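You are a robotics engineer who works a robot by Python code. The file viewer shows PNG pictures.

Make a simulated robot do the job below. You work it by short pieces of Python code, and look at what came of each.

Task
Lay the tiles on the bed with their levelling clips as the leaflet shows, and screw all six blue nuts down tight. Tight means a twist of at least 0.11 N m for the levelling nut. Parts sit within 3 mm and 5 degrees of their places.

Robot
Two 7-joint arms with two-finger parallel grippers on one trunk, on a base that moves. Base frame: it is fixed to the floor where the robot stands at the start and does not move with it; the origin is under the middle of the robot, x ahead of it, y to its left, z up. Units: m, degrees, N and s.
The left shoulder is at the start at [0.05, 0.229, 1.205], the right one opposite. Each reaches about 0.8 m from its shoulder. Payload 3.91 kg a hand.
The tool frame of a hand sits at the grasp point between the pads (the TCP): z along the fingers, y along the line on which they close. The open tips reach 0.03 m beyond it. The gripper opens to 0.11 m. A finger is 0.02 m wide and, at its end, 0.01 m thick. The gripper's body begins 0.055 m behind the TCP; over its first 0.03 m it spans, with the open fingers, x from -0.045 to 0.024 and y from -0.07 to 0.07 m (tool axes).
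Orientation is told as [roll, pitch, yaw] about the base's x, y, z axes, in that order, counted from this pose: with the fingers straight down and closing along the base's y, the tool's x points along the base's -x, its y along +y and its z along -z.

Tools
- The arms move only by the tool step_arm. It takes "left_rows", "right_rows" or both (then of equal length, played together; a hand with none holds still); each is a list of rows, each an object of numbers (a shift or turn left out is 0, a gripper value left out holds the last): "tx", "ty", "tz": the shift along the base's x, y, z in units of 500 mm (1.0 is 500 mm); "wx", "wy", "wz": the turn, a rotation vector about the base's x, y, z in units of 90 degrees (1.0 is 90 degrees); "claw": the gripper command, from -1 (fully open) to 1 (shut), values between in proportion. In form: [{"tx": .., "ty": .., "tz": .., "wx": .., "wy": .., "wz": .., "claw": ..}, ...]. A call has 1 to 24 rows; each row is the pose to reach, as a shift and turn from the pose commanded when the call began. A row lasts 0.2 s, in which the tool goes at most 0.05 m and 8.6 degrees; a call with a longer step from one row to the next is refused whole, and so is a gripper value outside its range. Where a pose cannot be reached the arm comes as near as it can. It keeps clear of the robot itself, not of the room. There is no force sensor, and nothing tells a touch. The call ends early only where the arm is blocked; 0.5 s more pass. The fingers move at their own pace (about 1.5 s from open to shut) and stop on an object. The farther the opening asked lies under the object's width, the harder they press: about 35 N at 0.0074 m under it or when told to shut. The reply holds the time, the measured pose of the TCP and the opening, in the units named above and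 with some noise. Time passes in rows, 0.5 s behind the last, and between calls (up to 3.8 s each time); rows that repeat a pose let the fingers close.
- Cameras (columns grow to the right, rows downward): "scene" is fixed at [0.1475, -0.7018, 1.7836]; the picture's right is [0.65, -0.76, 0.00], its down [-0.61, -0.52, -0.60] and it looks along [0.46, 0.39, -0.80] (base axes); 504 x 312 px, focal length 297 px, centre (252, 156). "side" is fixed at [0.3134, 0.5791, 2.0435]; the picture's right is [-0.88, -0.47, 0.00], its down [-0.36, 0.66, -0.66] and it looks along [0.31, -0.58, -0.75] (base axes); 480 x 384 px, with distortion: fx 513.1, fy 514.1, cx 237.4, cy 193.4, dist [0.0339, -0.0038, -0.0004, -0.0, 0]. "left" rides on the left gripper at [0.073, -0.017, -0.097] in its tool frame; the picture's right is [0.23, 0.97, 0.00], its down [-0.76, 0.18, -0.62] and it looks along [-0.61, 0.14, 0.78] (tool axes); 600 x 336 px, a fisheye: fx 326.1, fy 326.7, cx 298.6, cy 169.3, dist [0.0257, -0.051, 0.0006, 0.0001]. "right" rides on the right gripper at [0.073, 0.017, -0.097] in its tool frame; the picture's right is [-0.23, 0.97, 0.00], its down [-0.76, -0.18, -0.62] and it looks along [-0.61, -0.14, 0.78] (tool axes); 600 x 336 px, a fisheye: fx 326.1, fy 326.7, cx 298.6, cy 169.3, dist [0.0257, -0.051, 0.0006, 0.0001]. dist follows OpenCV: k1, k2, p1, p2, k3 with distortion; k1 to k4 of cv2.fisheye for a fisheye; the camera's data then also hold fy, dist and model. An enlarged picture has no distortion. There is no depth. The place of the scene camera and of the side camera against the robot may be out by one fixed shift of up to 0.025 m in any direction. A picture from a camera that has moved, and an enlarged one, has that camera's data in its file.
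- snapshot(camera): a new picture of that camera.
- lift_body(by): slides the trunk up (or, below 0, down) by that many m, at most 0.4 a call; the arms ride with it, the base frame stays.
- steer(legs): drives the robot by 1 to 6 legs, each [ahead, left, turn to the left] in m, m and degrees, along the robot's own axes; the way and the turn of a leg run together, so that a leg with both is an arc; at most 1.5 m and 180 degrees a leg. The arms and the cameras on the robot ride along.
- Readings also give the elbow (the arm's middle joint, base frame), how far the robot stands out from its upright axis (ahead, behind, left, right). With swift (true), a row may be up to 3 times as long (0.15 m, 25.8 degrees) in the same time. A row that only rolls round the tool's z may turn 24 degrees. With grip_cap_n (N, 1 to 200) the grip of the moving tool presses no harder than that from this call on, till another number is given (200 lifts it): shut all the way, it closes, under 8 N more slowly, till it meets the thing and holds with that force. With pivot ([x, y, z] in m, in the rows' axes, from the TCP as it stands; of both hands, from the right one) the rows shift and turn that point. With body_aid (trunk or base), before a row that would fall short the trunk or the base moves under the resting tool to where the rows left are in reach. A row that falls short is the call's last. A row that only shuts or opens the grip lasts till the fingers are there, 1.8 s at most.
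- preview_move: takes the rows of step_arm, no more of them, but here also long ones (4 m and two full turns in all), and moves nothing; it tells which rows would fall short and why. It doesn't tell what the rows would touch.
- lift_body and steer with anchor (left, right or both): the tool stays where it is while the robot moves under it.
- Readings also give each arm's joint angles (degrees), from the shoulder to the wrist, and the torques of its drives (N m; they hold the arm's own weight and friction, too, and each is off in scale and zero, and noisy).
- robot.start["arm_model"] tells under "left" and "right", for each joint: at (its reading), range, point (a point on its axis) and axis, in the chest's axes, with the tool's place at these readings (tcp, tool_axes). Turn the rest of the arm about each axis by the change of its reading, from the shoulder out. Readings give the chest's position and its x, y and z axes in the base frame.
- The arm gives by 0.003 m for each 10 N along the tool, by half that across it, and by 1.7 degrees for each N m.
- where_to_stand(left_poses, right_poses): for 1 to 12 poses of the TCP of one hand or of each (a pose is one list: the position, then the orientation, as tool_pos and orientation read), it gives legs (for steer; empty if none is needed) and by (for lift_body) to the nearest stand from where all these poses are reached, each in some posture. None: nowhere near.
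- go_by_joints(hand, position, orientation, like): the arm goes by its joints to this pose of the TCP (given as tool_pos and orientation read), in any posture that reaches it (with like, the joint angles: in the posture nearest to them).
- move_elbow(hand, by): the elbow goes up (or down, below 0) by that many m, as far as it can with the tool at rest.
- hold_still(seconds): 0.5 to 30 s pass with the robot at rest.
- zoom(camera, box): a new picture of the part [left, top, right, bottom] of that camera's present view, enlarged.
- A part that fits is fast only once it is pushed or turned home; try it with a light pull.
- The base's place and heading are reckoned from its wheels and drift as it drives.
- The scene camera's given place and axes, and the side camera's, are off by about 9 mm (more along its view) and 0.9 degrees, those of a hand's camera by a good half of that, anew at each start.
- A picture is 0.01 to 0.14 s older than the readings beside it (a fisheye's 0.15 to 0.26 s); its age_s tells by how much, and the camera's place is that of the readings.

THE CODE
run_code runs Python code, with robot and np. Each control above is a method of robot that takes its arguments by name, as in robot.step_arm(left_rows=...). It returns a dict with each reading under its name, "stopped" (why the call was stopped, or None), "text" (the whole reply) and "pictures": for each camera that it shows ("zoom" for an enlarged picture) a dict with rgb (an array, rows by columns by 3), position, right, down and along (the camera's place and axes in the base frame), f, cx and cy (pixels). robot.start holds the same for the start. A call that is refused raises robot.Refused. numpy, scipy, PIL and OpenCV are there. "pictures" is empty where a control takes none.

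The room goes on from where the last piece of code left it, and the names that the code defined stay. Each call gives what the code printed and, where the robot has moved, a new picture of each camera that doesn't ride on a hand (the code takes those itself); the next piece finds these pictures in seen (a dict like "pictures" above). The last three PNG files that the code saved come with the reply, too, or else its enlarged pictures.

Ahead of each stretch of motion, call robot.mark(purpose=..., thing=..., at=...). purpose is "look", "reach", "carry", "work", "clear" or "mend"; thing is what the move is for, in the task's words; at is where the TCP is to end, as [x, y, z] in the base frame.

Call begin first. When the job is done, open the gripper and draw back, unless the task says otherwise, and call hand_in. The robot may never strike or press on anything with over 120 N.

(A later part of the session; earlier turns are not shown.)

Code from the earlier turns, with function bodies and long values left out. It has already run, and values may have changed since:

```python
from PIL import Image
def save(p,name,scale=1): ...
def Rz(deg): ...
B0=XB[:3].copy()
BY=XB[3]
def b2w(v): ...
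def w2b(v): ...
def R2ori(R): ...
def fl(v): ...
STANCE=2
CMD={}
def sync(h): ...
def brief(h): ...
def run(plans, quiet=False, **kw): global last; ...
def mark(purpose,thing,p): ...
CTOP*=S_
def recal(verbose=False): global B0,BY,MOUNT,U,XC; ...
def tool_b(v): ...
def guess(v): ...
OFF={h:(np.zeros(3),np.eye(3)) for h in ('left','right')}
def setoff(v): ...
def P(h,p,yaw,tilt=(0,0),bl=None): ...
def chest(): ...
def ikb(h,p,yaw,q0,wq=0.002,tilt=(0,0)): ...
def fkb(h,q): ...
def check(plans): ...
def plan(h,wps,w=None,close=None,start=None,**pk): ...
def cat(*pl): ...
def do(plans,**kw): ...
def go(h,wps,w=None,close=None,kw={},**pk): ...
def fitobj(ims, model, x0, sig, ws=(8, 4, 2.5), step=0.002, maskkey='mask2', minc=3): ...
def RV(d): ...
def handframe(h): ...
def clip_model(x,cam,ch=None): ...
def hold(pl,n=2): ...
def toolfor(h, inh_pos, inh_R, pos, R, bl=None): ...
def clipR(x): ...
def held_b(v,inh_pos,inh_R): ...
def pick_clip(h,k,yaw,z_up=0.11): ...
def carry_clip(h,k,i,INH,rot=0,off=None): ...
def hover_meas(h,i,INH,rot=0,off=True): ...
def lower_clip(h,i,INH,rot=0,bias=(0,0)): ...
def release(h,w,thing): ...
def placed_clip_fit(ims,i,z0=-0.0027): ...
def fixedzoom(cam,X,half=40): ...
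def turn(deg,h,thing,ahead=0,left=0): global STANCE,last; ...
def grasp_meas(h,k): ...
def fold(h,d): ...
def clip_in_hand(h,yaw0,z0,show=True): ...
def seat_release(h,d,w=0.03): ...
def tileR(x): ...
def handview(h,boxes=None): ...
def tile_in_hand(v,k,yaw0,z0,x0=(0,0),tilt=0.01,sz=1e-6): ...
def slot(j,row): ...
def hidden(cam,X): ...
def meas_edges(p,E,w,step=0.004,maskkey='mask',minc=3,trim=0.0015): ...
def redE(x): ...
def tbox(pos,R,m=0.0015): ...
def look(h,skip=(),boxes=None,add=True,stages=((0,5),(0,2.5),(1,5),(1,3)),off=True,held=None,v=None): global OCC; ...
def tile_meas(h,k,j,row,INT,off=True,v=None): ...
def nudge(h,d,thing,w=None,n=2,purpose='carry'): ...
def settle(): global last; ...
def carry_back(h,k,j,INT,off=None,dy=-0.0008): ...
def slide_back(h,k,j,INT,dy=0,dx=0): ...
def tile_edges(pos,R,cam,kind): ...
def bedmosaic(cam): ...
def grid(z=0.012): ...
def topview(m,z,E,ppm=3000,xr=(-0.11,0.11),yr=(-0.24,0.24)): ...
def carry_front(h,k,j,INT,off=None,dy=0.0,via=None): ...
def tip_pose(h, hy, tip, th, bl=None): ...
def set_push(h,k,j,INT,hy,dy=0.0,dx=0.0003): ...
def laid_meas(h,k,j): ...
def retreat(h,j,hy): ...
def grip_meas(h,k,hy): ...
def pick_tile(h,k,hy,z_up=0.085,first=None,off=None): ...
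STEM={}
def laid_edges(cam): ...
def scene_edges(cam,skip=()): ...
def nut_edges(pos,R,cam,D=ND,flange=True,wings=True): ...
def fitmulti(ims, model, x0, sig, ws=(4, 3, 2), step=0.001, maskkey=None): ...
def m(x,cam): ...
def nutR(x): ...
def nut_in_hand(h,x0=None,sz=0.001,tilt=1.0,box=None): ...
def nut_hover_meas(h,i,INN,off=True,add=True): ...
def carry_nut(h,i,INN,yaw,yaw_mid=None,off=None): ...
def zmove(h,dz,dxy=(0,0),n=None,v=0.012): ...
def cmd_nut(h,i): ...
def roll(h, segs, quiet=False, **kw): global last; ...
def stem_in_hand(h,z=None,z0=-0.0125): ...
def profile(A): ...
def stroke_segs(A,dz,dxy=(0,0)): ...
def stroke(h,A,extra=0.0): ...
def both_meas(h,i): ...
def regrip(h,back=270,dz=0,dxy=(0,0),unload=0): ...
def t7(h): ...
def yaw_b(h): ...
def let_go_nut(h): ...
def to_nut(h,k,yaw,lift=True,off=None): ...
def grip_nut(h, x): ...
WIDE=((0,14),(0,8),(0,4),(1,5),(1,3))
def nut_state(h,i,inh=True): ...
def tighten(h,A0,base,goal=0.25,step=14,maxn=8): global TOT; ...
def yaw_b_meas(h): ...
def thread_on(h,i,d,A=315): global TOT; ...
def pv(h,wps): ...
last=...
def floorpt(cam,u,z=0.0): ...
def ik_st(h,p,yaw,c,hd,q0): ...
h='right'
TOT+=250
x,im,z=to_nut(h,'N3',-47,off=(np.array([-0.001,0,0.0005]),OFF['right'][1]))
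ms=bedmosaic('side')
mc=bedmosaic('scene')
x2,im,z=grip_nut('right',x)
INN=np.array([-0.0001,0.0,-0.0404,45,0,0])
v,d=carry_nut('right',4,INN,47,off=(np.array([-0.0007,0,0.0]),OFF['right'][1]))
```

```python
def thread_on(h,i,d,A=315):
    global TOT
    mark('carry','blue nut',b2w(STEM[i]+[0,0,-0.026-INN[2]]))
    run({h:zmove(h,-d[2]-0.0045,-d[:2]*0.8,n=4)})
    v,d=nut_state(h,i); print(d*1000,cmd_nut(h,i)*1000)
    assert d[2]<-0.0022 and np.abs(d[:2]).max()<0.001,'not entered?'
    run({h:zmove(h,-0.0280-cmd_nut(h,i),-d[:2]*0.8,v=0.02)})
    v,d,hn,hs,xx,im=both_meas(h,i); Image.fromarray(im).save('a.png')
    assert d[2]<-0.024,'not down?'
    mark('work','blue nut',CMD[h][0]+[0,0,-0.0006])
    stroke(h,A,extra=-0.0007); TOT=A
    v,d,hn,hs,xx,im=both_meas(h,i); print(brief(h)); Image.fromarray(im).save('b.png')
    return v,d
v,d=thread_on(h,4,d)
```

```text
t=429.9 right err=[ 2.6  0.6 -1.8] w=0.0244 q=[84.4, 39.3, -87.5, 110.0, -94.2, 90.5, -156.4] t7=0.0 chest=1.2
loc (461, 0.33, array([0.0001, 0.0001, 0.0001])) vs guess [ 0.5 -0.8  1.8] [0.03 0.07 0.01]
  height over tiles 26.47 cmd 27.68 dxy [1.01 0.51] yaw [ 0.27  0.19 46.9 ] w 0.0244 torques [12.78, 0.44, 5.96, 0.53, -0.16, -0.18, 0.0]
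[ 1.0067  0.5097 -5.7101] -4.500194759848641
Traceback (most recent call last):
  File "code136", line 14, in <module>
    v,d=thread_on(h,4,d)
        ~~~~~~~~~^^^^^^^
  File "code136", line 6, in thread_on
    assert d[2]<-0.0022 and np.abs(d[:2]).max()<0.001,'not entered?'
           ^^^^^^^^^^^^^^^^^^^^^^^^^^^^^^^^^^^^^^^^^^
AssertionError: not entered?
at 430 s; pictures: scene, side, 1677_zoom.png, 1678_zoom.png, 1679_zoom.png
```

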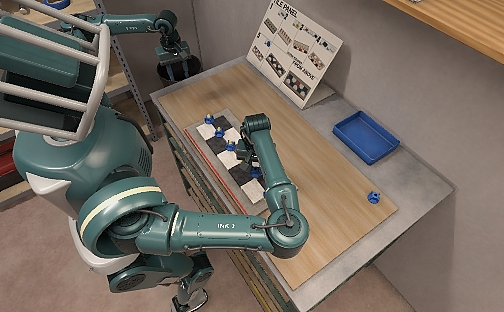

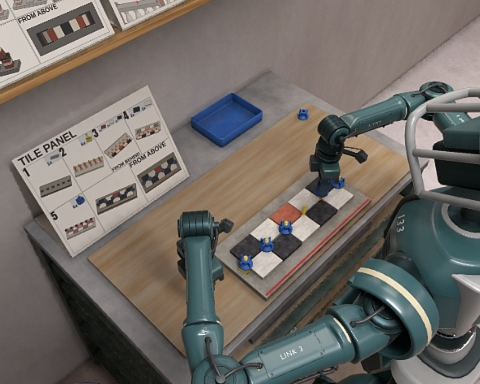

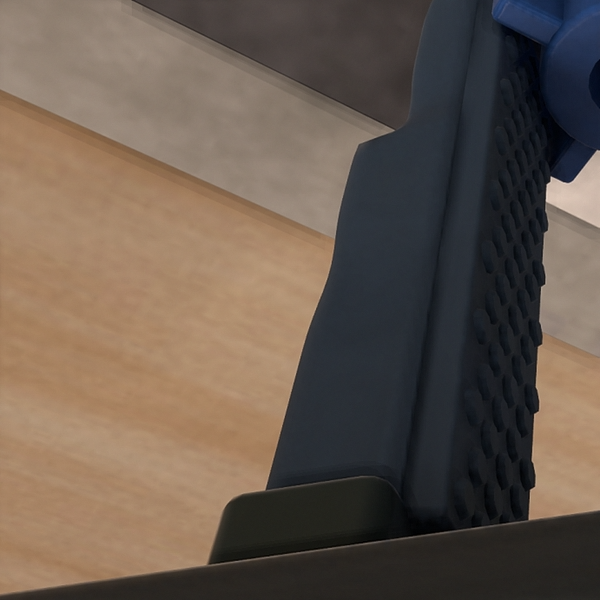

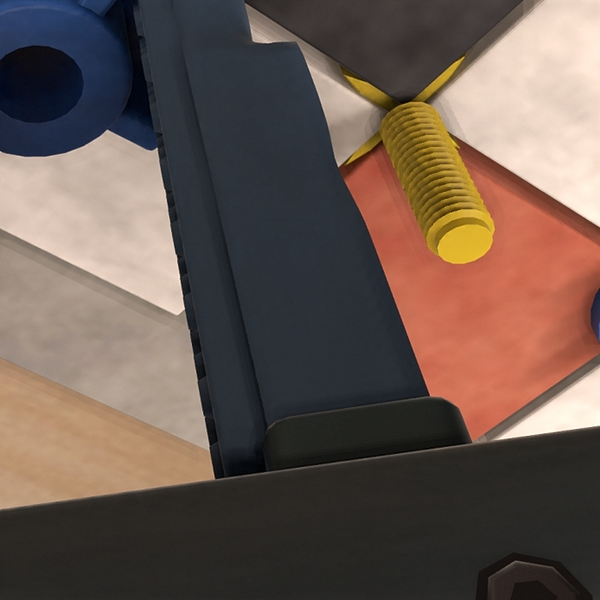

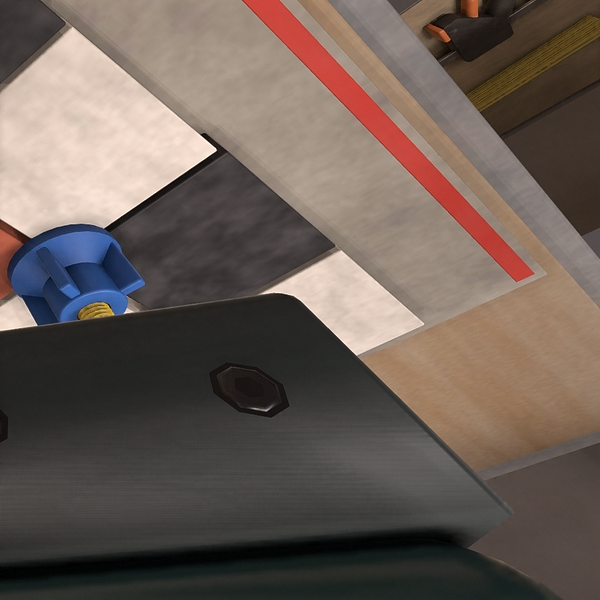

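```python
i=4
run({h:zmove(h,-0.0277-cmd_nut(h,i),np.array([-0.0007,-0.0004]),v=0.02)})
v,d,hn,hs,xx,im=both_meas(h,i); Image.fromarray(im).save('a.png')
assert d[2]<-0.024 and np.abs(d[:2]).max()<0.0012
mark('work','blue nut',CMD[h][0]+[0,0,-0.0006])
stroke(h,315,extra=-0.0005); TOT=315
v,d,hn,hs,xx,im=both_meas(h,i); print(brief(h)); Image.fromarray(im).save('b.png')
```

```text
t=431.3 right err=[-0.2  0.9  1.2] w=0.0244 q=[82.3, 39.5, -88.8, 110.1, -96.8, 88.4, -156.3] t7=0.02 chest=1.2
loc (447, 0.18, array([0.0001, 0.    , 0.    ])) vs guess [-1.  -1.2  3.1] [ 0.8   0.39 -0.23]
  height over tiles 7.73 cmd 4.48 dxy [-0.77 -0.57] yaw [ 0.81 -0.14 46.74] w 0.0244 torques [10.48, 0.84, 4.49, 0.65, -0.01, 0.03, 0.02]
  nut in hand z -38.70 yaw 46.0 (71, 0.43); gap by height 9.42, by stem 9.98 (24, 0.16)
loc (234, 0.18, array([0., 0., 0.])) vs guess [ 4.2 -0.2  1.4] [0.07 0.12 2.62]
  height over tiles 4.51 cmd 3.67 dxy [-0.08 -0.22] yaw [ 0.02 -0.3  94.86] w 0.0244 torques [11.03, 0.65, 5.24, 1.44, 0.01, -0.1, 0.03]
  nut in hand z -37.99 yaw 45.1 (84, 0.49); gap by height 6.92, by stem 6.96 (24, 0.15)
t=434.7 right err=[1.5 0.6 1.5] w=0.0244 q=[70.5, 38.3, -74.7, 110.1, -103.3, 97.6, 156.6] t7=0.03 chest=1.1989
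at 435 s; pictures: scene, side, a.png, b.png
```

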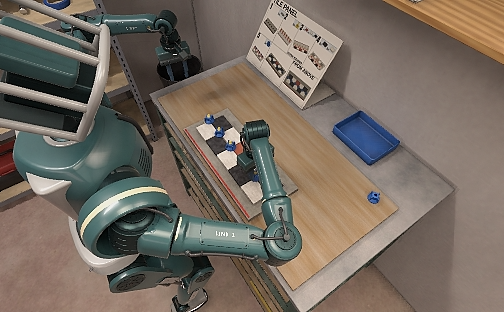

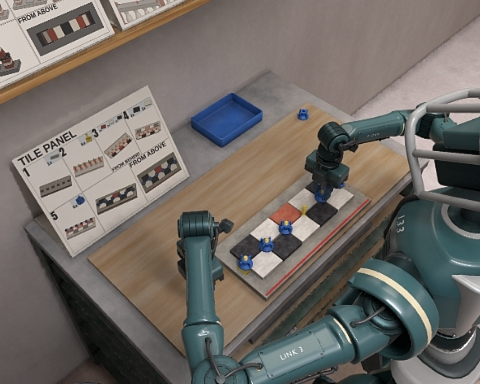

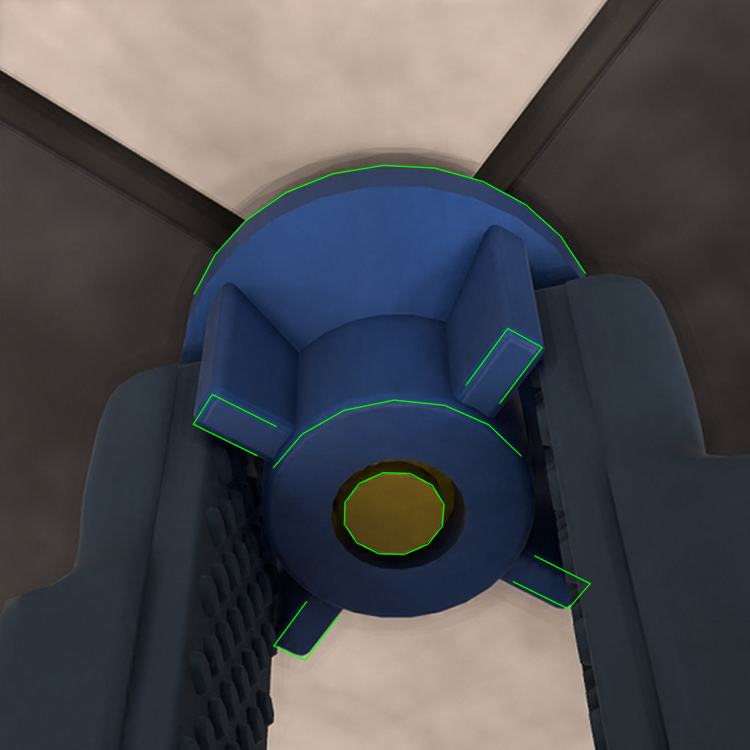

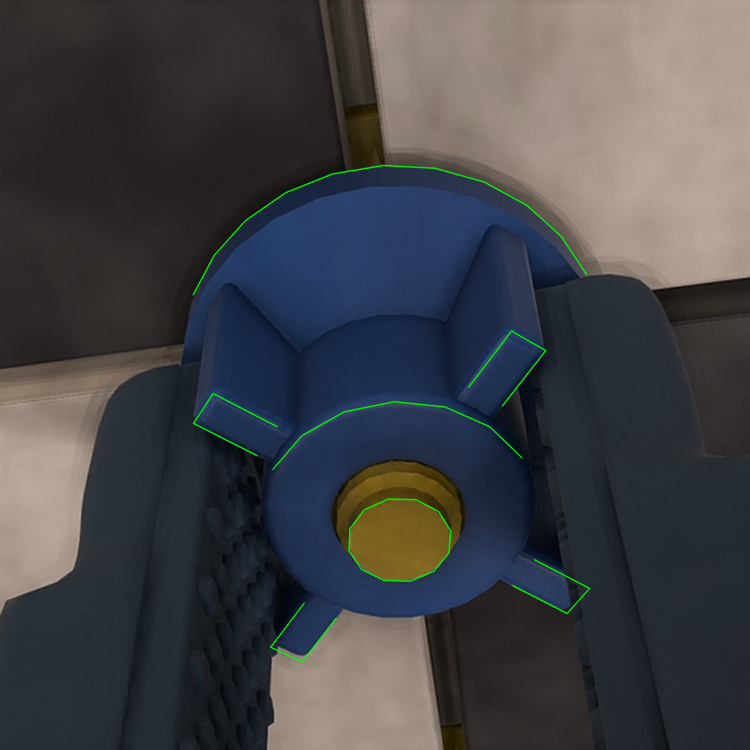

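```python
mark('work','blue nut',CMD[h][0]+[0,0,-0.0014])
regrip(h,270,unload=0.0008); print(last[h+'_width'],t7(h))
stroke(h,270); TOT+=270; print(TOT,brief(h))
regrip(h,270); print(last[h+'_width'],t7(h))
stroke(h,270); TOT+=270; print(TOT,brief(h))
v,d,hn,hs,xx,im=both_meas(h,4); Image.fromarray(im).save('a.png')
```

```text
0.0244 -0.01
585 t=442.3 right err=[1.2 0.8 0.2] w=0.0245 q=[70.1, 38.2, -74.6, 109.8, -103.5, 97.6, 156.4] t7=-0.03 chest=1.2001
0.0244 -0.03
855 t=450.1 right err=[-0.1 -0.3  0.4] w=0.0244 q=[69.5, 38.2, -74.1, 110.0, -104.1, 97.9, 156.4] t7=-0.05 chest=1.2014
loc (245, 0.2, array([0., 0., 0.])) vs guess [-0.3 -0.6  1. ] [ 0.02  0.09 -0.15]
  height over tiles 1.65 cmd 2.22 dxy [-0.57 -0.57] yaw [ 0.03 -0.12 92.13] w 0.0244 torques [13.9, 0.74, 6.27, 1.37, -0.08, 0.07, -0.05]
  nut in hand z -37.78 yaw 44.4 (83, 0.42); gap by height 4.27, by stem 3.90 (23, 0.15)
at 450 s; pictures: scene, side, a.png
```

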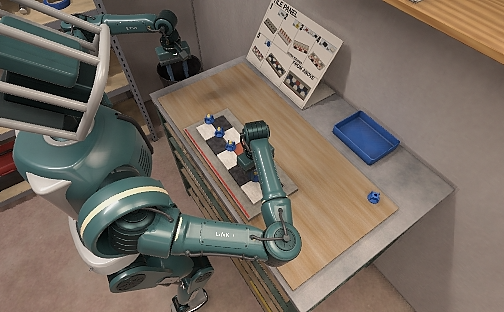

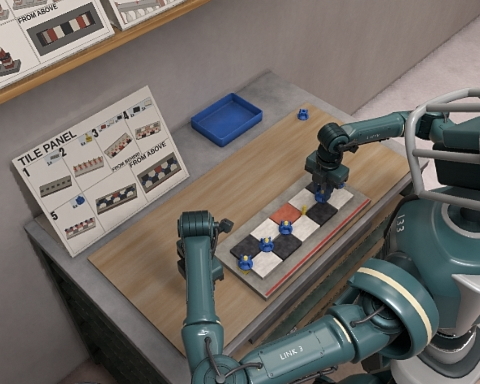

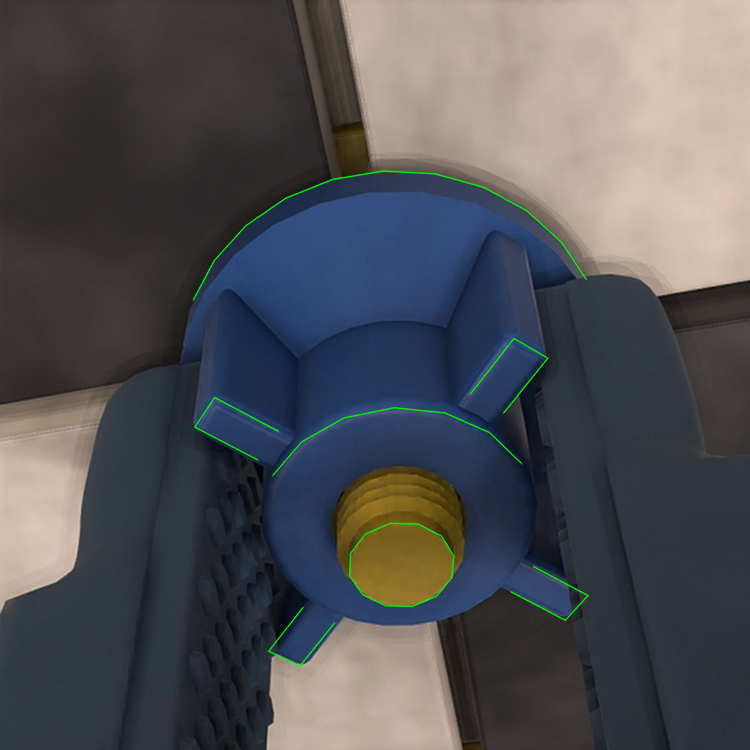

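```python
mark('work','blue nut',CMD[h][0]+[0,0,-0.0019])
regrip(h,270,dz=0.0003,dxy=(0.0002,0.0003)); print(last[h+'_width'],t7(h))
stroke(h,270); TOT+=270; print(TOT,brief(h))
regrip(h,270); print(last[h+'_width'],t7(h))
stroke(h,250); TOT+=250; print(TOT,brief(h))
v,d,hn,hs,xx,im=both_meas(h,4); Image.fromarray(im).save('a.png')
```

```text
0.0248 -0.03
1125 t=458.2 right err=[ 0.5 -0.3  0.4] w=0.0248 q=[70.2, 38.4, -74.7, 110.0, -103.5, 97.4, 156.6] t7=0.02 chest=1.1971
0.0245 -0.01
1375 t=465.6 right err=[ 0.3  1.4 -0.5] w=0.0245 q=[70.9, 38.3, -75.9, 109.9, -103.4, 96.8, 136.9] t7=0.01 chest=1.1976
loc (268, 0.23, array([0., 0., 0.])) vs guess [ 2.4 -0.3 -0.3] [ 0.1  -0.06  3.15]
  height over tiles -0.74 cmd 0.35 dxy [-0.47 -0.61] yaw [ -0.12  -0.12 115.17] w 0.0245 torques [12.23, 0.77, 6.18, 1.48, -0.14, -0.35, 0.01]
  nut in hand z -38.78 yaw 45.3 (91, 0.44); gap by height 0.88, by stem 0.60 (24, 0.13)
at 466 s; pictures: scene, side, a.png
```

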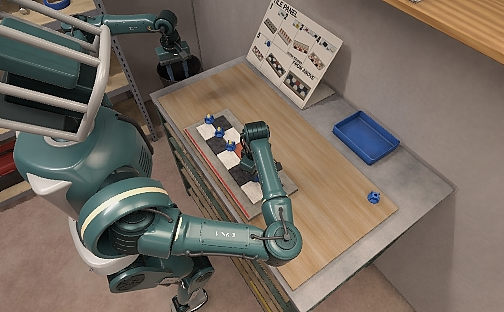

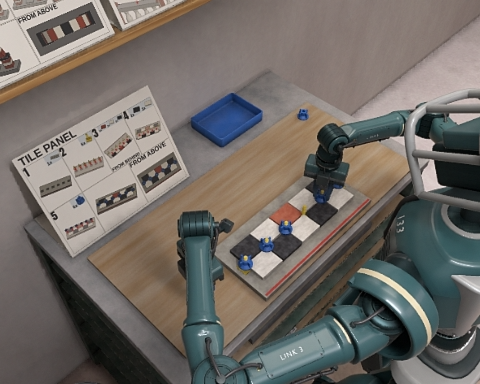

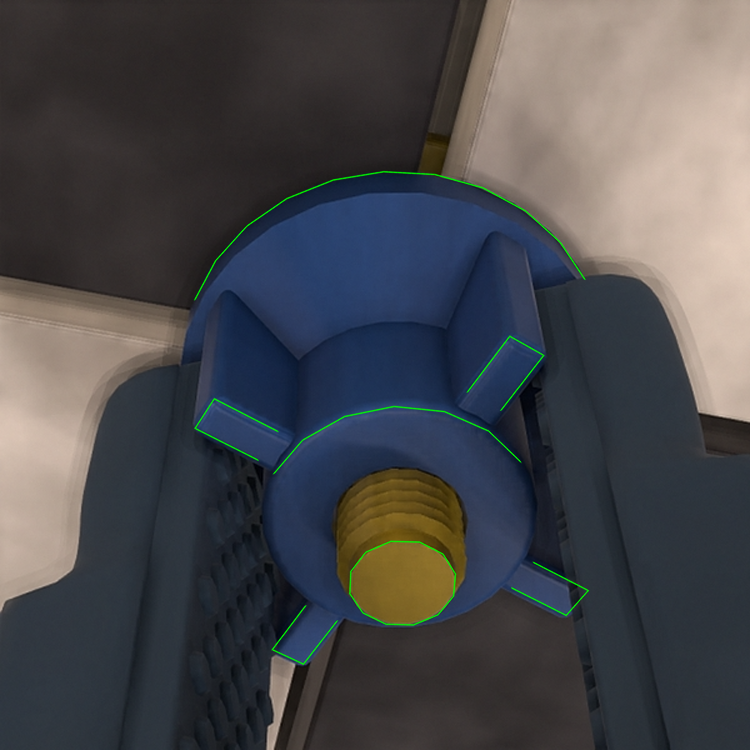

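```python
mark('work','blue nut',CMD[h][0]+[0,0,-0.0002])
regrip(h,180,dz=0.0002,dxy=(0.0002,0.0002)); print(last[h+'_width'],t7(h),(yaw_b_meas(h)-yaw_b(h)+180)%360-180)
T=tighten(h,60,0.0,goal=0.24,step=13,maxn=6)
```

```text
0.0245 -0.01 -0.1620014229748108
1435 t7 0.07 twist 0.07 yaw lag -0.16 w 0.0245 j7 17.9
1448 t7 0.14 twist 0.14 yaw lag 0.14 w 0.0245 j7 30.5
1461 t7 0.31 twist 0.31 yaw lag 0.44 w 0.0244 j7 42.8
at 472 s; pictures: scene, side
```

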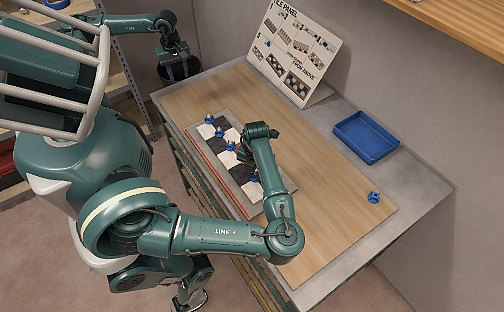

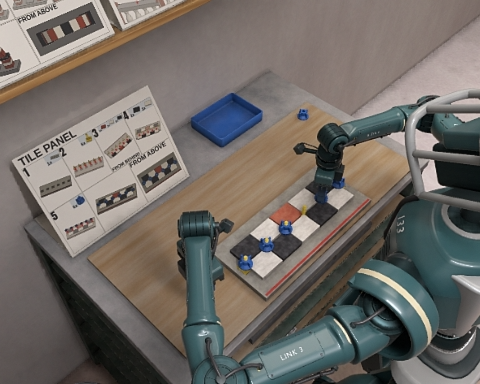

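```python
print(yaw_b(h))
let_go_nut(h)
p0=w2b(CMD[h][0]); y0=yaw_b(h)
mark('clear','blue nut',b2w([0.06,-0.165,0.13]))
go(h,[(CMD[h][0]+[0,0,0.112-p0[2]],CMD[h][1],0.02),P(h,[0.06,-0.165,0.13],y0+22)],w=0.044)
mark('reach','blue nut',CMD[h][0])
last=robot.steer(legs=[[0,0,34]],anchor='right'); STANCE+=1
print(last['text'])
```

```text
-153.8603923422964
t=474.0 right err=[ 0.4 -1.4 -1. ] w=0.0438 q=[83.5, 40.9, -76.9, 97.8, -93.7, 99.4, 7.3] t7=0.02 chest=1.2031
time_s: 479.4
left_tool_pos: [0.4716, 0.3215, 1.0591]
left_orientation: [0.2, 0.2, 98.9]
left_width: 0.0442
left_joint angles: [98.6, 73.5, -90.7, 113.5, -84.5, 96.0, -59.7]
left_joint torques: [8.02, -1.27, 5.93, -0.89, -0.05, -0.05, -0.08]
left_elbow: [0.1858, 0.4101, 1.2197]
right_tool_pos: [0.6207, -0.4308, 1.0378]
right_orientation: [-0.2, 0.1, -146.3]
right_width: 0.0438
right_joint angles: [76.6, 99.8, -72.1, 126.4, -85.3, 92.2, 12.0]
right_joint torques: [3.56, 2.68, 5.3, -0.41, -0.01, -0.11, -0.04]
right_elbow: [0.3951, -0.6328, 1.2127]
trunk travel left (down, up): [-0.42, 0.083]
robot x, y, heading: [0.2071, -0.1297, 18.8]
stands out: [0.455, 0.295, 0.583, 0.599]
chest position: [0.2073, -0.1309, 1.1997]
chest axes: [[0.9469, 0.3215, 0.0001], [-0.3215, 0.9469, 0.0001], [0.0, -0.0001, 1.0]]
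at 479 s; pictures: scene, side
```

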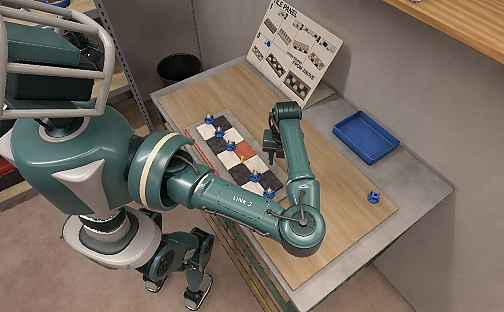

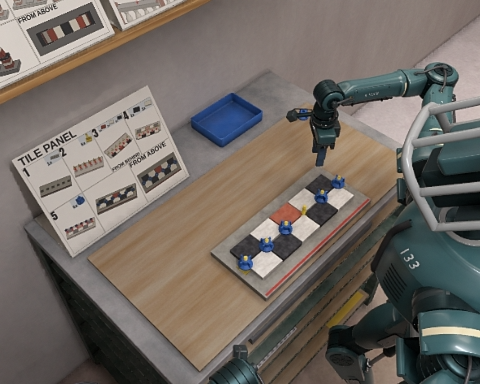

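```python
for hh in ('left','right'): sync(hh); OFF[hh]=(np.zeros(3),np.eye(3))
print(B0,BY)
v=look('right',stages=((0,14),(0,8),(0,4),(1,5),(1,3)),off=False)
save(v['full'],'a.png',1.5)
ms=bedmosaic('side'); mc=bedmosaic('scene')
for i in range(6):
    r=placed_clip_fit([ms,mc],i); print(i,(r[0][:3]+[0,0,CTOP]).round(4),STEM[i].round(4),r[1:])
Image.fromarray(topview(ms,0.012,grid())).save('b.png')
```

```text
[ 0.6036 -0.2623  0.9094] -15.97737490359281
loc (424, 0.16, array([0.0001, 0.0001, 0.    ])) vs guess [ 0.4 -2.4  0. ] [-0.15  0.01 -0.51]
0 [0.0003 0.1958 0.0445] [-0.0005  0.1959  0.0441] ((45, 0.1),)
1 [-0.0006  0.1169  0.0445] [-0.001   0.1175  0.0443] ((44, 0.1),)
2 [0.0004 0.0387 0.0446] [0.0005 0.0388 0.0442] ((45, 0.09),)
3 [ 0.0003 -0.039   0.0442] [ 0.0005 -0.0392  0.0442] ((41, 0.07),)
4 [ 0.0001 -0.1171  0.0446] [ 0.0006 -0.1171  0.0442] ((43, 0.07),)
5 [-0.0001 -0.1954  0.0446] [-0.0004 -0.1961  0.0443] ((44, 0.08),)
at 479 s; pictures: a.png, b.png
```

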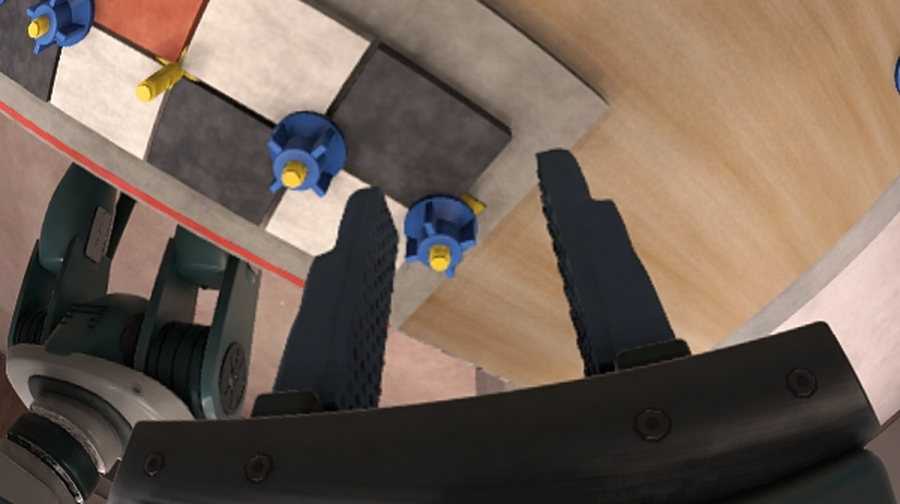

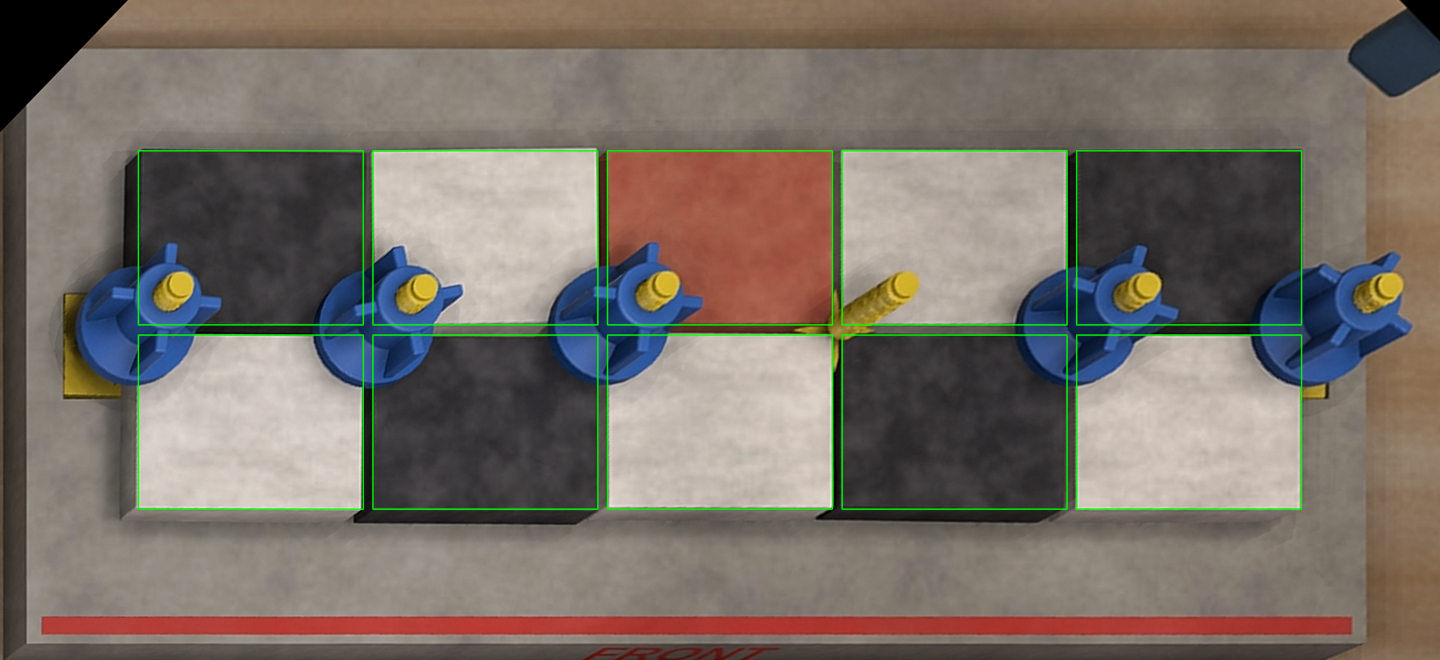

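```python
recal(); print(B0,BY)
p,R=tool_b(v); CMD['right']=(b2w(p),Rz(BY)@R); print(p,R2ori(R))
STEM[3]=placed_clip_fit([ms,mc],3)[0][:3]+[0,0,CTOP]
h='right'
x,im,z=to_nut(h,'N5',-53.6,lift=False,off=(np.array([0,0,0.001]),np.eye(3))); Image.fromarray(im).save('a.png'); print(brief(h))
```

```text
[ 0.6028 -0.2609  0.9095] -15.443198109604193
[ 0.0624 -0.1611  0.129 ] [  -0.1291    0.1023 -130.665 ]
t=482.5 right err=[-0.9  0.4 -1.5] w=0.0438 q=[66.4, 75.0, -70.1, 34.7, -90.8, 83.7, -133.7] t7=0.05 chest=1.1997
nut in hand [-0.0051  0.0013 -0.04   44.5914 -0.2601 -0.0115] (53, 0.68)
t=483.1 right err=[-0.6  0.5 -1.3] w=0.0438 q=[66.4, 75.1, -70.1, 34.8, -90.8, 83.7, -133.5] t7=0.01 chest=1.1997
at 483 s; pictures: scene, side, a.png
```

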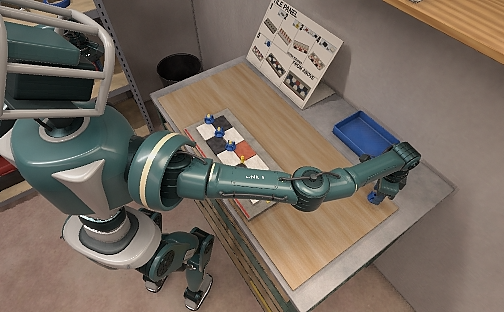

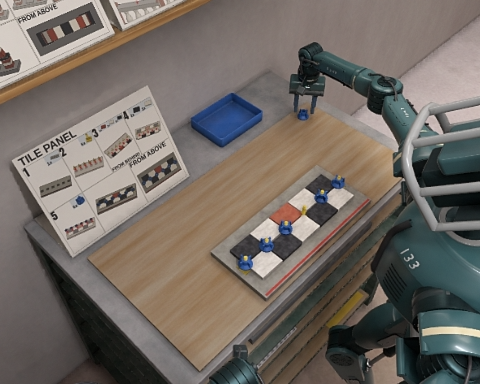

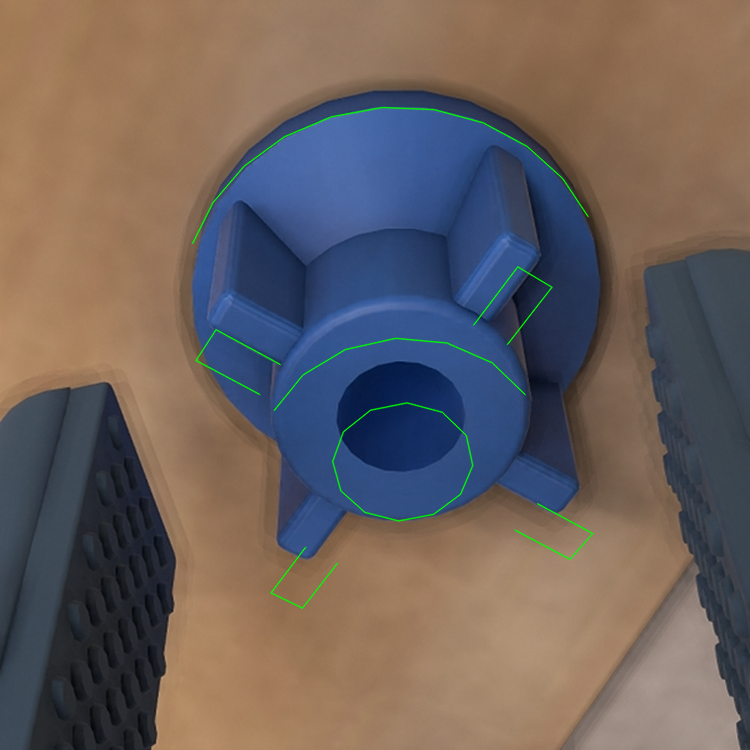

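```python
x,im,z=nut_in_hand(h,np.array([-0.0038,0.0008,-0.0495,45,0,0]),sz=0.001,tilt=0.05)
x,im,z=nut_in_hand(h,x,sz=0.001,tilt=0.05); Image.fromarray(im).save('a.png')
```

```text
nut in hand [-0.0026  0.001  -0.0507 44.7759  0.0018 -0.1133] (127, 0.37)
nut in hand [-0.0026  0.001  -0.0507 44.7868  0.0006 -0.1338] (125, 0.39)
at 483 s; pictures: a.png
```

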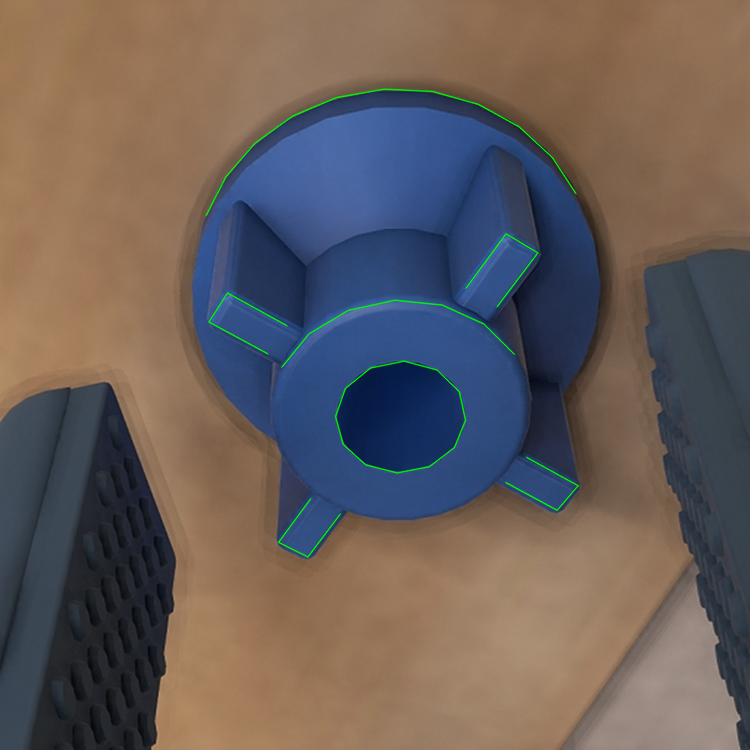

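```python
x2,im,z=grip_nut('right',x); Image.fromarray(im).save('a.png')
print(ikb('right',[0,STEM[3][1],0.085],66,last['right_joint angles']))
```

```text
t=485.1 right err=[ 1.4  0.4 -0. ] w=0.0248 q=[64.7, 75.0, -70.2, 35.4, -89.7, 82.2, -132.4] t7=-0.02 chest=1.1997
nut in hand [-0.0001  0.0001 -0.0408 45.2557  0.1342 -0.144 ] (113, 0.44)
(array([  68.1085,   76.799 ,  -70.06  ,  135.8236,  -94.4268,   92.5083, -153.7234]), np.float64(7.483748311603004e-05), np.float64(2.9180652350599732e-05))
at 485 s; pictures: scene, side, a.png
```

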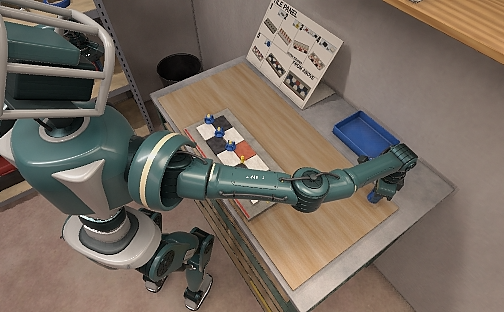

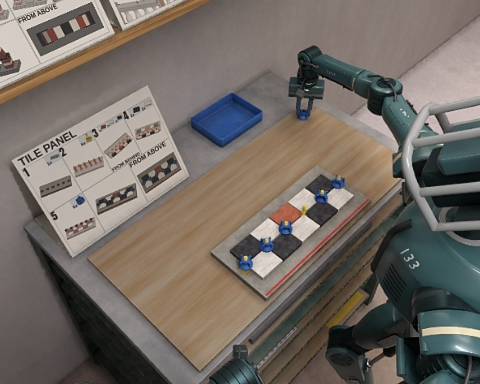

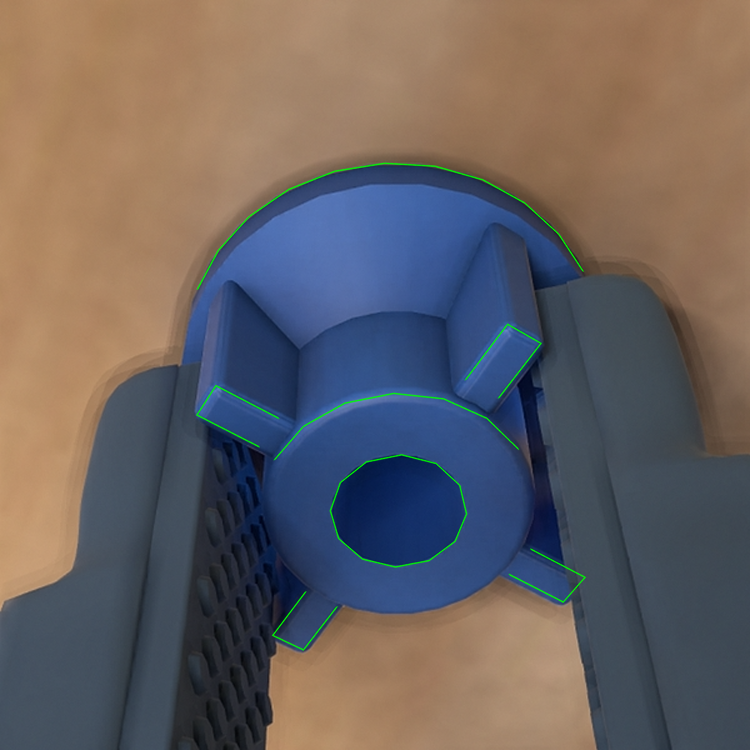

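```python
INN=np.array([-0.0001,0.0,-0.0407,45,0,0])
def nut_hover_meas(h,i,INN,off=True,add=True):
    v=look(h,off=off,add=add,stages=WIDE); p,R=held_b(v,INN[:3],nutR(INN)); d=p-STEM[i]
    print('nut bottom vs stem top mm',(d*1000).round(2),'height over tiles',round((p[2]-0.012)*1000,2),'tilt',R2ori(tool_b(v)[1]).round(2)); return v,d
v,d=carry_nut('right',3,INN,68,off=(np.array([0,0,0.001]),np.eye(3)))
print(brief(h)); save(v['full'],'a.png',1.5)
```

```text
t=489.3 right err=[ 0.9  1.7 -0.1] w=0.0244 q=[74.5, 76.5, -76.2, 135.4, -93.3, 91.8, -155.5] t7=-0.02 chest=1.2001
loc (396, 0.22, array([0., 0., 0.])) vs guess [-2.3 -2.8  0.4] [ 0.04 -0.04  0.14]
right tool in bed [-0.0012 -0.0392  0.0891] [-0.02  0.16 68.12] off [ 1.5 -0.3 -0.2] [ 0.14 -0.08 -0.12]
nut bottom vs stem top mm [-1.63 -0.35  4.19] height over tiles 36.41 tilt [-0.02  0.16 68.12]
t=489.9 right err=[0.8 1.5 0.2] w=0.0244 q=[74.5, 76.6, -76.2, 135.4, -93.2, 91.9, -155.4] t7=0.0 chest=1.2001
at 490 s; pictures: scene, side, a.png
```

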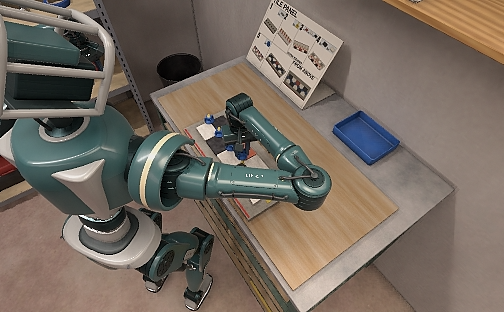

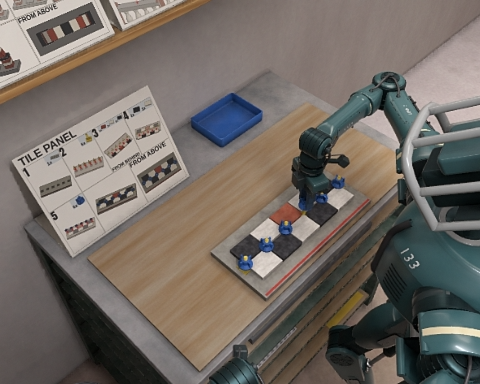

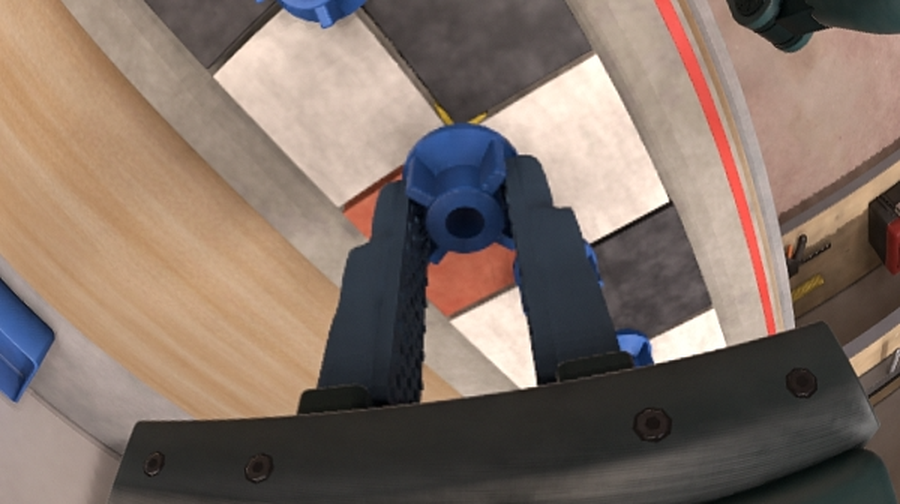

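```python
i=3
mark('carry','blue nut',b2w(STEM[i]+[0,0,-0.026-INN[2]]))
run({h:zmove(h,-d[2]-0.0045,-d[:2]*0.75,n=4)})
v,d=nut_state(h,i); print(d*1000,cmd_nut(h,i)*1000)
assert d[2]<-0.0022 and np.abs(d[:2]).max()<0.0013,'not entered?'
run({h:zmove(h,-0.0280-cmd_nut(h,i),-d[:2]*0.5,v=0.02)})
v,d,hn,hs,xx,im=both_meas(h,i); Image.fromarray(im).save('a.png')
rows=[dict(wz=-a/90,tz=-0.001) for a in np.linspace(0,315,15)[1:]]
print(robot.preview_move(right_rows=rows)['text'])
```

```text
t=491.2 right err=[ 1.4 -0.  -0.8] w=0.0244 q=[73.4, 76.6, -76.9, 135.1, -94.7, 90.7, -155.8] t7=0.04 chest=1.2001
loc (373, 0.23, array([0., 0., 0.])) vs guess [-1.6 -2.6  0.5] [ 0.06 -0.07 -0.1 ]
  height over tiles 27.51 cmd 27.72 dxy [-0.36 -0.97] yaw [-0.01  0.24 68.05] w 0.0244 torques [7.45, 1.61, 4.99, 0.48, 0.06, 0.12, 0.04]
[-0.3608 -0.9728 -4.7069] -4.500441080763709
t=492.7 right err=[0.4 2.2 2.2] w=0.0244 q=[70.4, 76.2, -78.8, 134.5, -98.8, 87.8, -155.8] t7=-0.04 chest=1.2002
loc (313, 0.19, array([0., 0., 0.])) vs guess [-1.  -2.5  0.5] [0.01 0.02 0.07]
  height over tiles 5.88 cmd 4.22 dxy [ 0.04 -0.4 ] yaw [-0.07  0.23 68.04] w 0.0244 torques [5.76, 1.65, 3.61, 0.09, -0.03, -0.15, -0.04]
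  nut in hand z -40.49 yaw 45.5 (78, 0.56); gap by height 6.09, by stem 6.35 (24, 0.18)
every row is in reach
at 493 s; pictures: scene, side, a.png
```

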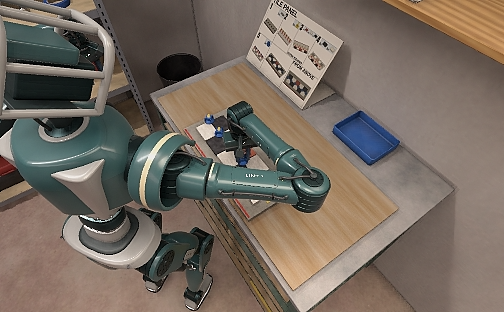

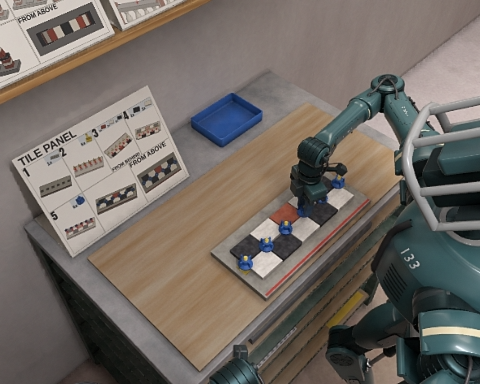

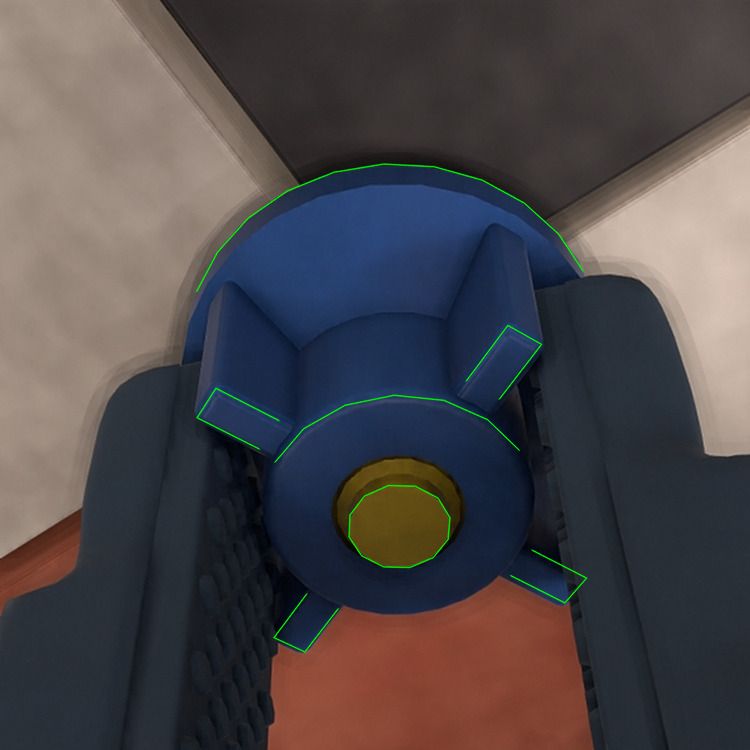

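```python
mark('work','blue nut',CMD[h][0]+[0,0,-0.0006])
stroke(h,315,extra=-0.0006); TOT=315
v,d,hn,hs,xx,im=both_meas(h,i); print(brief(h)); Image.fromarray(im).save('b.png')
```

```text
loc (301, 0.17, array([0., 0., 0.])) vs guess [ 2.  -1.1  1.9] [-0.05 -0.07  2.78]
  height over tiles 4.73 cmd 3.51 dxy [ 0.33 -0.6 ] yaw [ -0.19   0.23 115.66] w 0.0244 torques [5.9, 3.77, 4.29, 0.17, -0.35, 0.16, 0.02]
  nut in hand z -39.60 yaw 46.1 (90, 0.42); gap by height 5.82, by stem 5.98 (24, 0.14)
t=496.1 right err=[0.3 0.1 0.4] w=0.0244 q=[65.0, 76.1, -73.0, 134.7, -99.4, 89.0, 159.1] t7=0.02 chest=1.1997
at 496 s; pictures: scene, side, b.png
```

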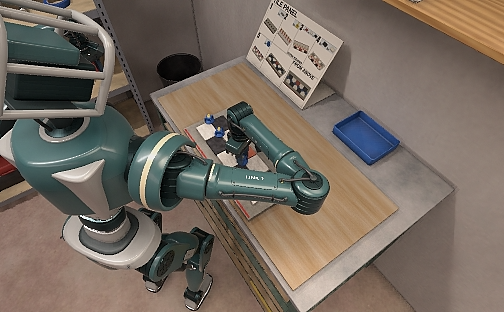

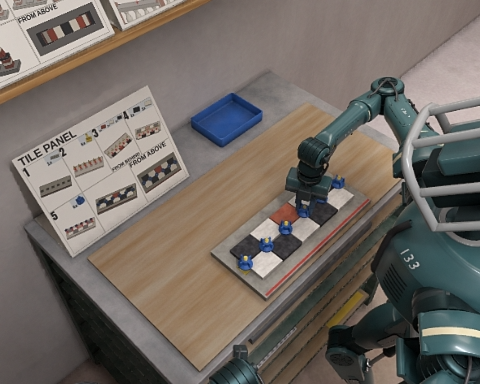

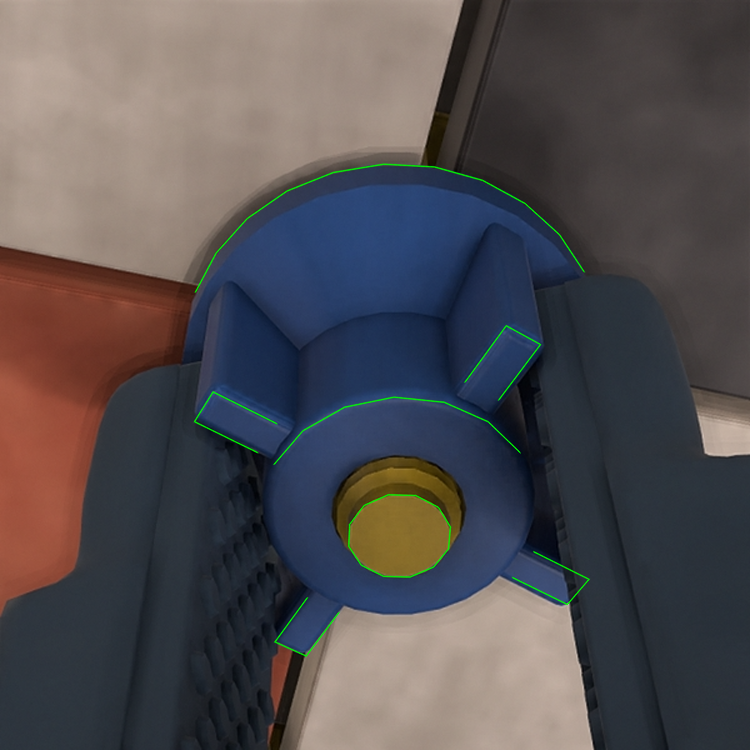

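```python
mark('work','blue nut',CMD[h][0]+[0,0,-0.0013])
regrip(h,270,dxy=(-0.0002,0.0003),unload=0.001); print(last[h+'_width'],t7(h))
stroke(h,270); TOT+=270; print(TOT,brief(h))
regrip(h,270); print(last[h+'_width'],t7(h))
stroke(h,270); TOT+=270; print(TOT,brief(h))
v,d,hn,hs,xx,im=both_meas(h,3); Image.fromarray(im).save('a.png')
```

```text
0.0246 -0.02
585 t=503.9 right err=[0.1 1.1 0.3] w=0.0247 q=[65.3, 76.0, -73.9, 134.5, -99.6, 88.6, 159.3] t7=0.02 chest=1.202
0.0247 0.01
855 t=511.3 right err=[ 1.   1.7 -0.6] w=0.0246 q=[61.0, 75.7, -69.9, 134.4, -100.7, 89.1, 159.0] t7=0.02 chest=1.2025
loc (299, 0.19, array([0., 0., 0.])) vs guess [ 1.9 -1.   0.4] [-0.05 -0.06  2.41]
  height over tiles 2.37 cmd 2.26 dxy [ 0.27 -0.39] yaw [ -0.06   0.09 115.24] w 0.0246 torques [6.6, 3.07, 5.05, 0.71, -0.1, 0.08, 0.02]
  nut in hand z -38.85 yaw 46.2 (86, 0.5); gap by height 4.22, by stem 4.09 (24, 0.14)
at 511 s; pictures: scene, side, a.png
```

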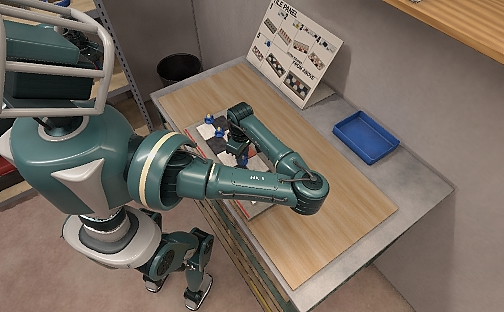

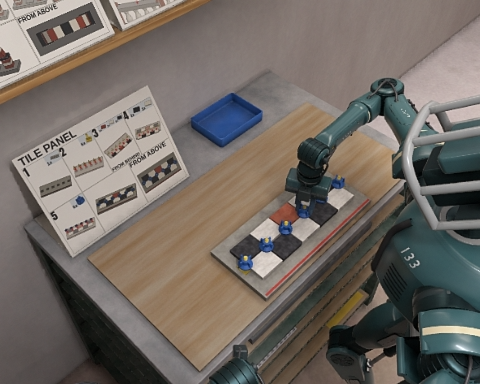

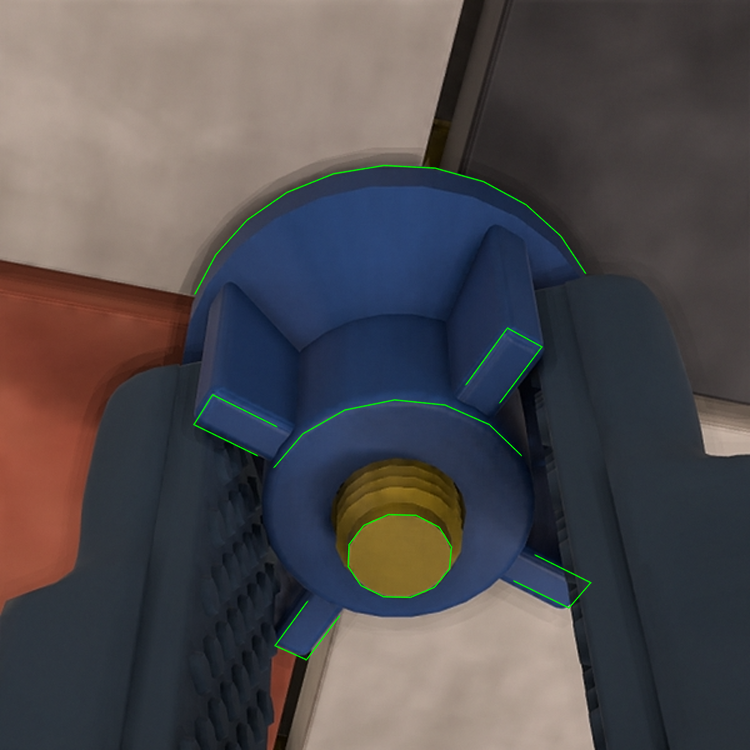

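```python
mark('work','blue nut',CMD[h][0]+[0,0,-0.0022])
regrip(h,270); print(last[h+'_width'],t7(h))
stroke(h,270); TOT+=270; print(TOT,brief(h))
regrip(h,270); print(last[h+'_width'],t7(h))
stroke(h,250); TOT+=250; print(TOT,brief(h))
v,d,hn,hs,xx,im=both_meas(h,3); Image.fromarray(im).save('a.png')
```

```text
0.0242 -0.02
1125 t=519.0 right err=[-0.1  0.6 -0.6] w=0.0244 q=[62.7, 76.1, -71.7, 134.5, -100.3, 88.4, 158.8] t7=0.03 chest=1.2004
0.0246 0.0
1375 t=526.4 right err=[ 0.5  1.7 -0.8] w=0.0247 q=[64.8, 75.9, -74.2, 134.3, -100.3, 88.2, 139.3] t7=0.02 chest=1.2001
loc (330, 0.22, array([0., 0., 0.])) vs guess [ 1.3 -0.5 -0.2] [ 0.01 -0.15  3.29]
  height over tiles -0.47 cmd 0.09 dxy [ 0.37 -0.32] yaw [ -0.05   0.19 135.83] w 0.0247 torques [6.77, 2.96, 5.22, 0.78, -0.27, -0.05, 0.02]
  nut in hand z -39.54 yaw 45.2 (91, 0.38); gap by height 0.69, by stem 0.56 (23, 0.16)
at 526 s; pictures: scene, side, a.png
```

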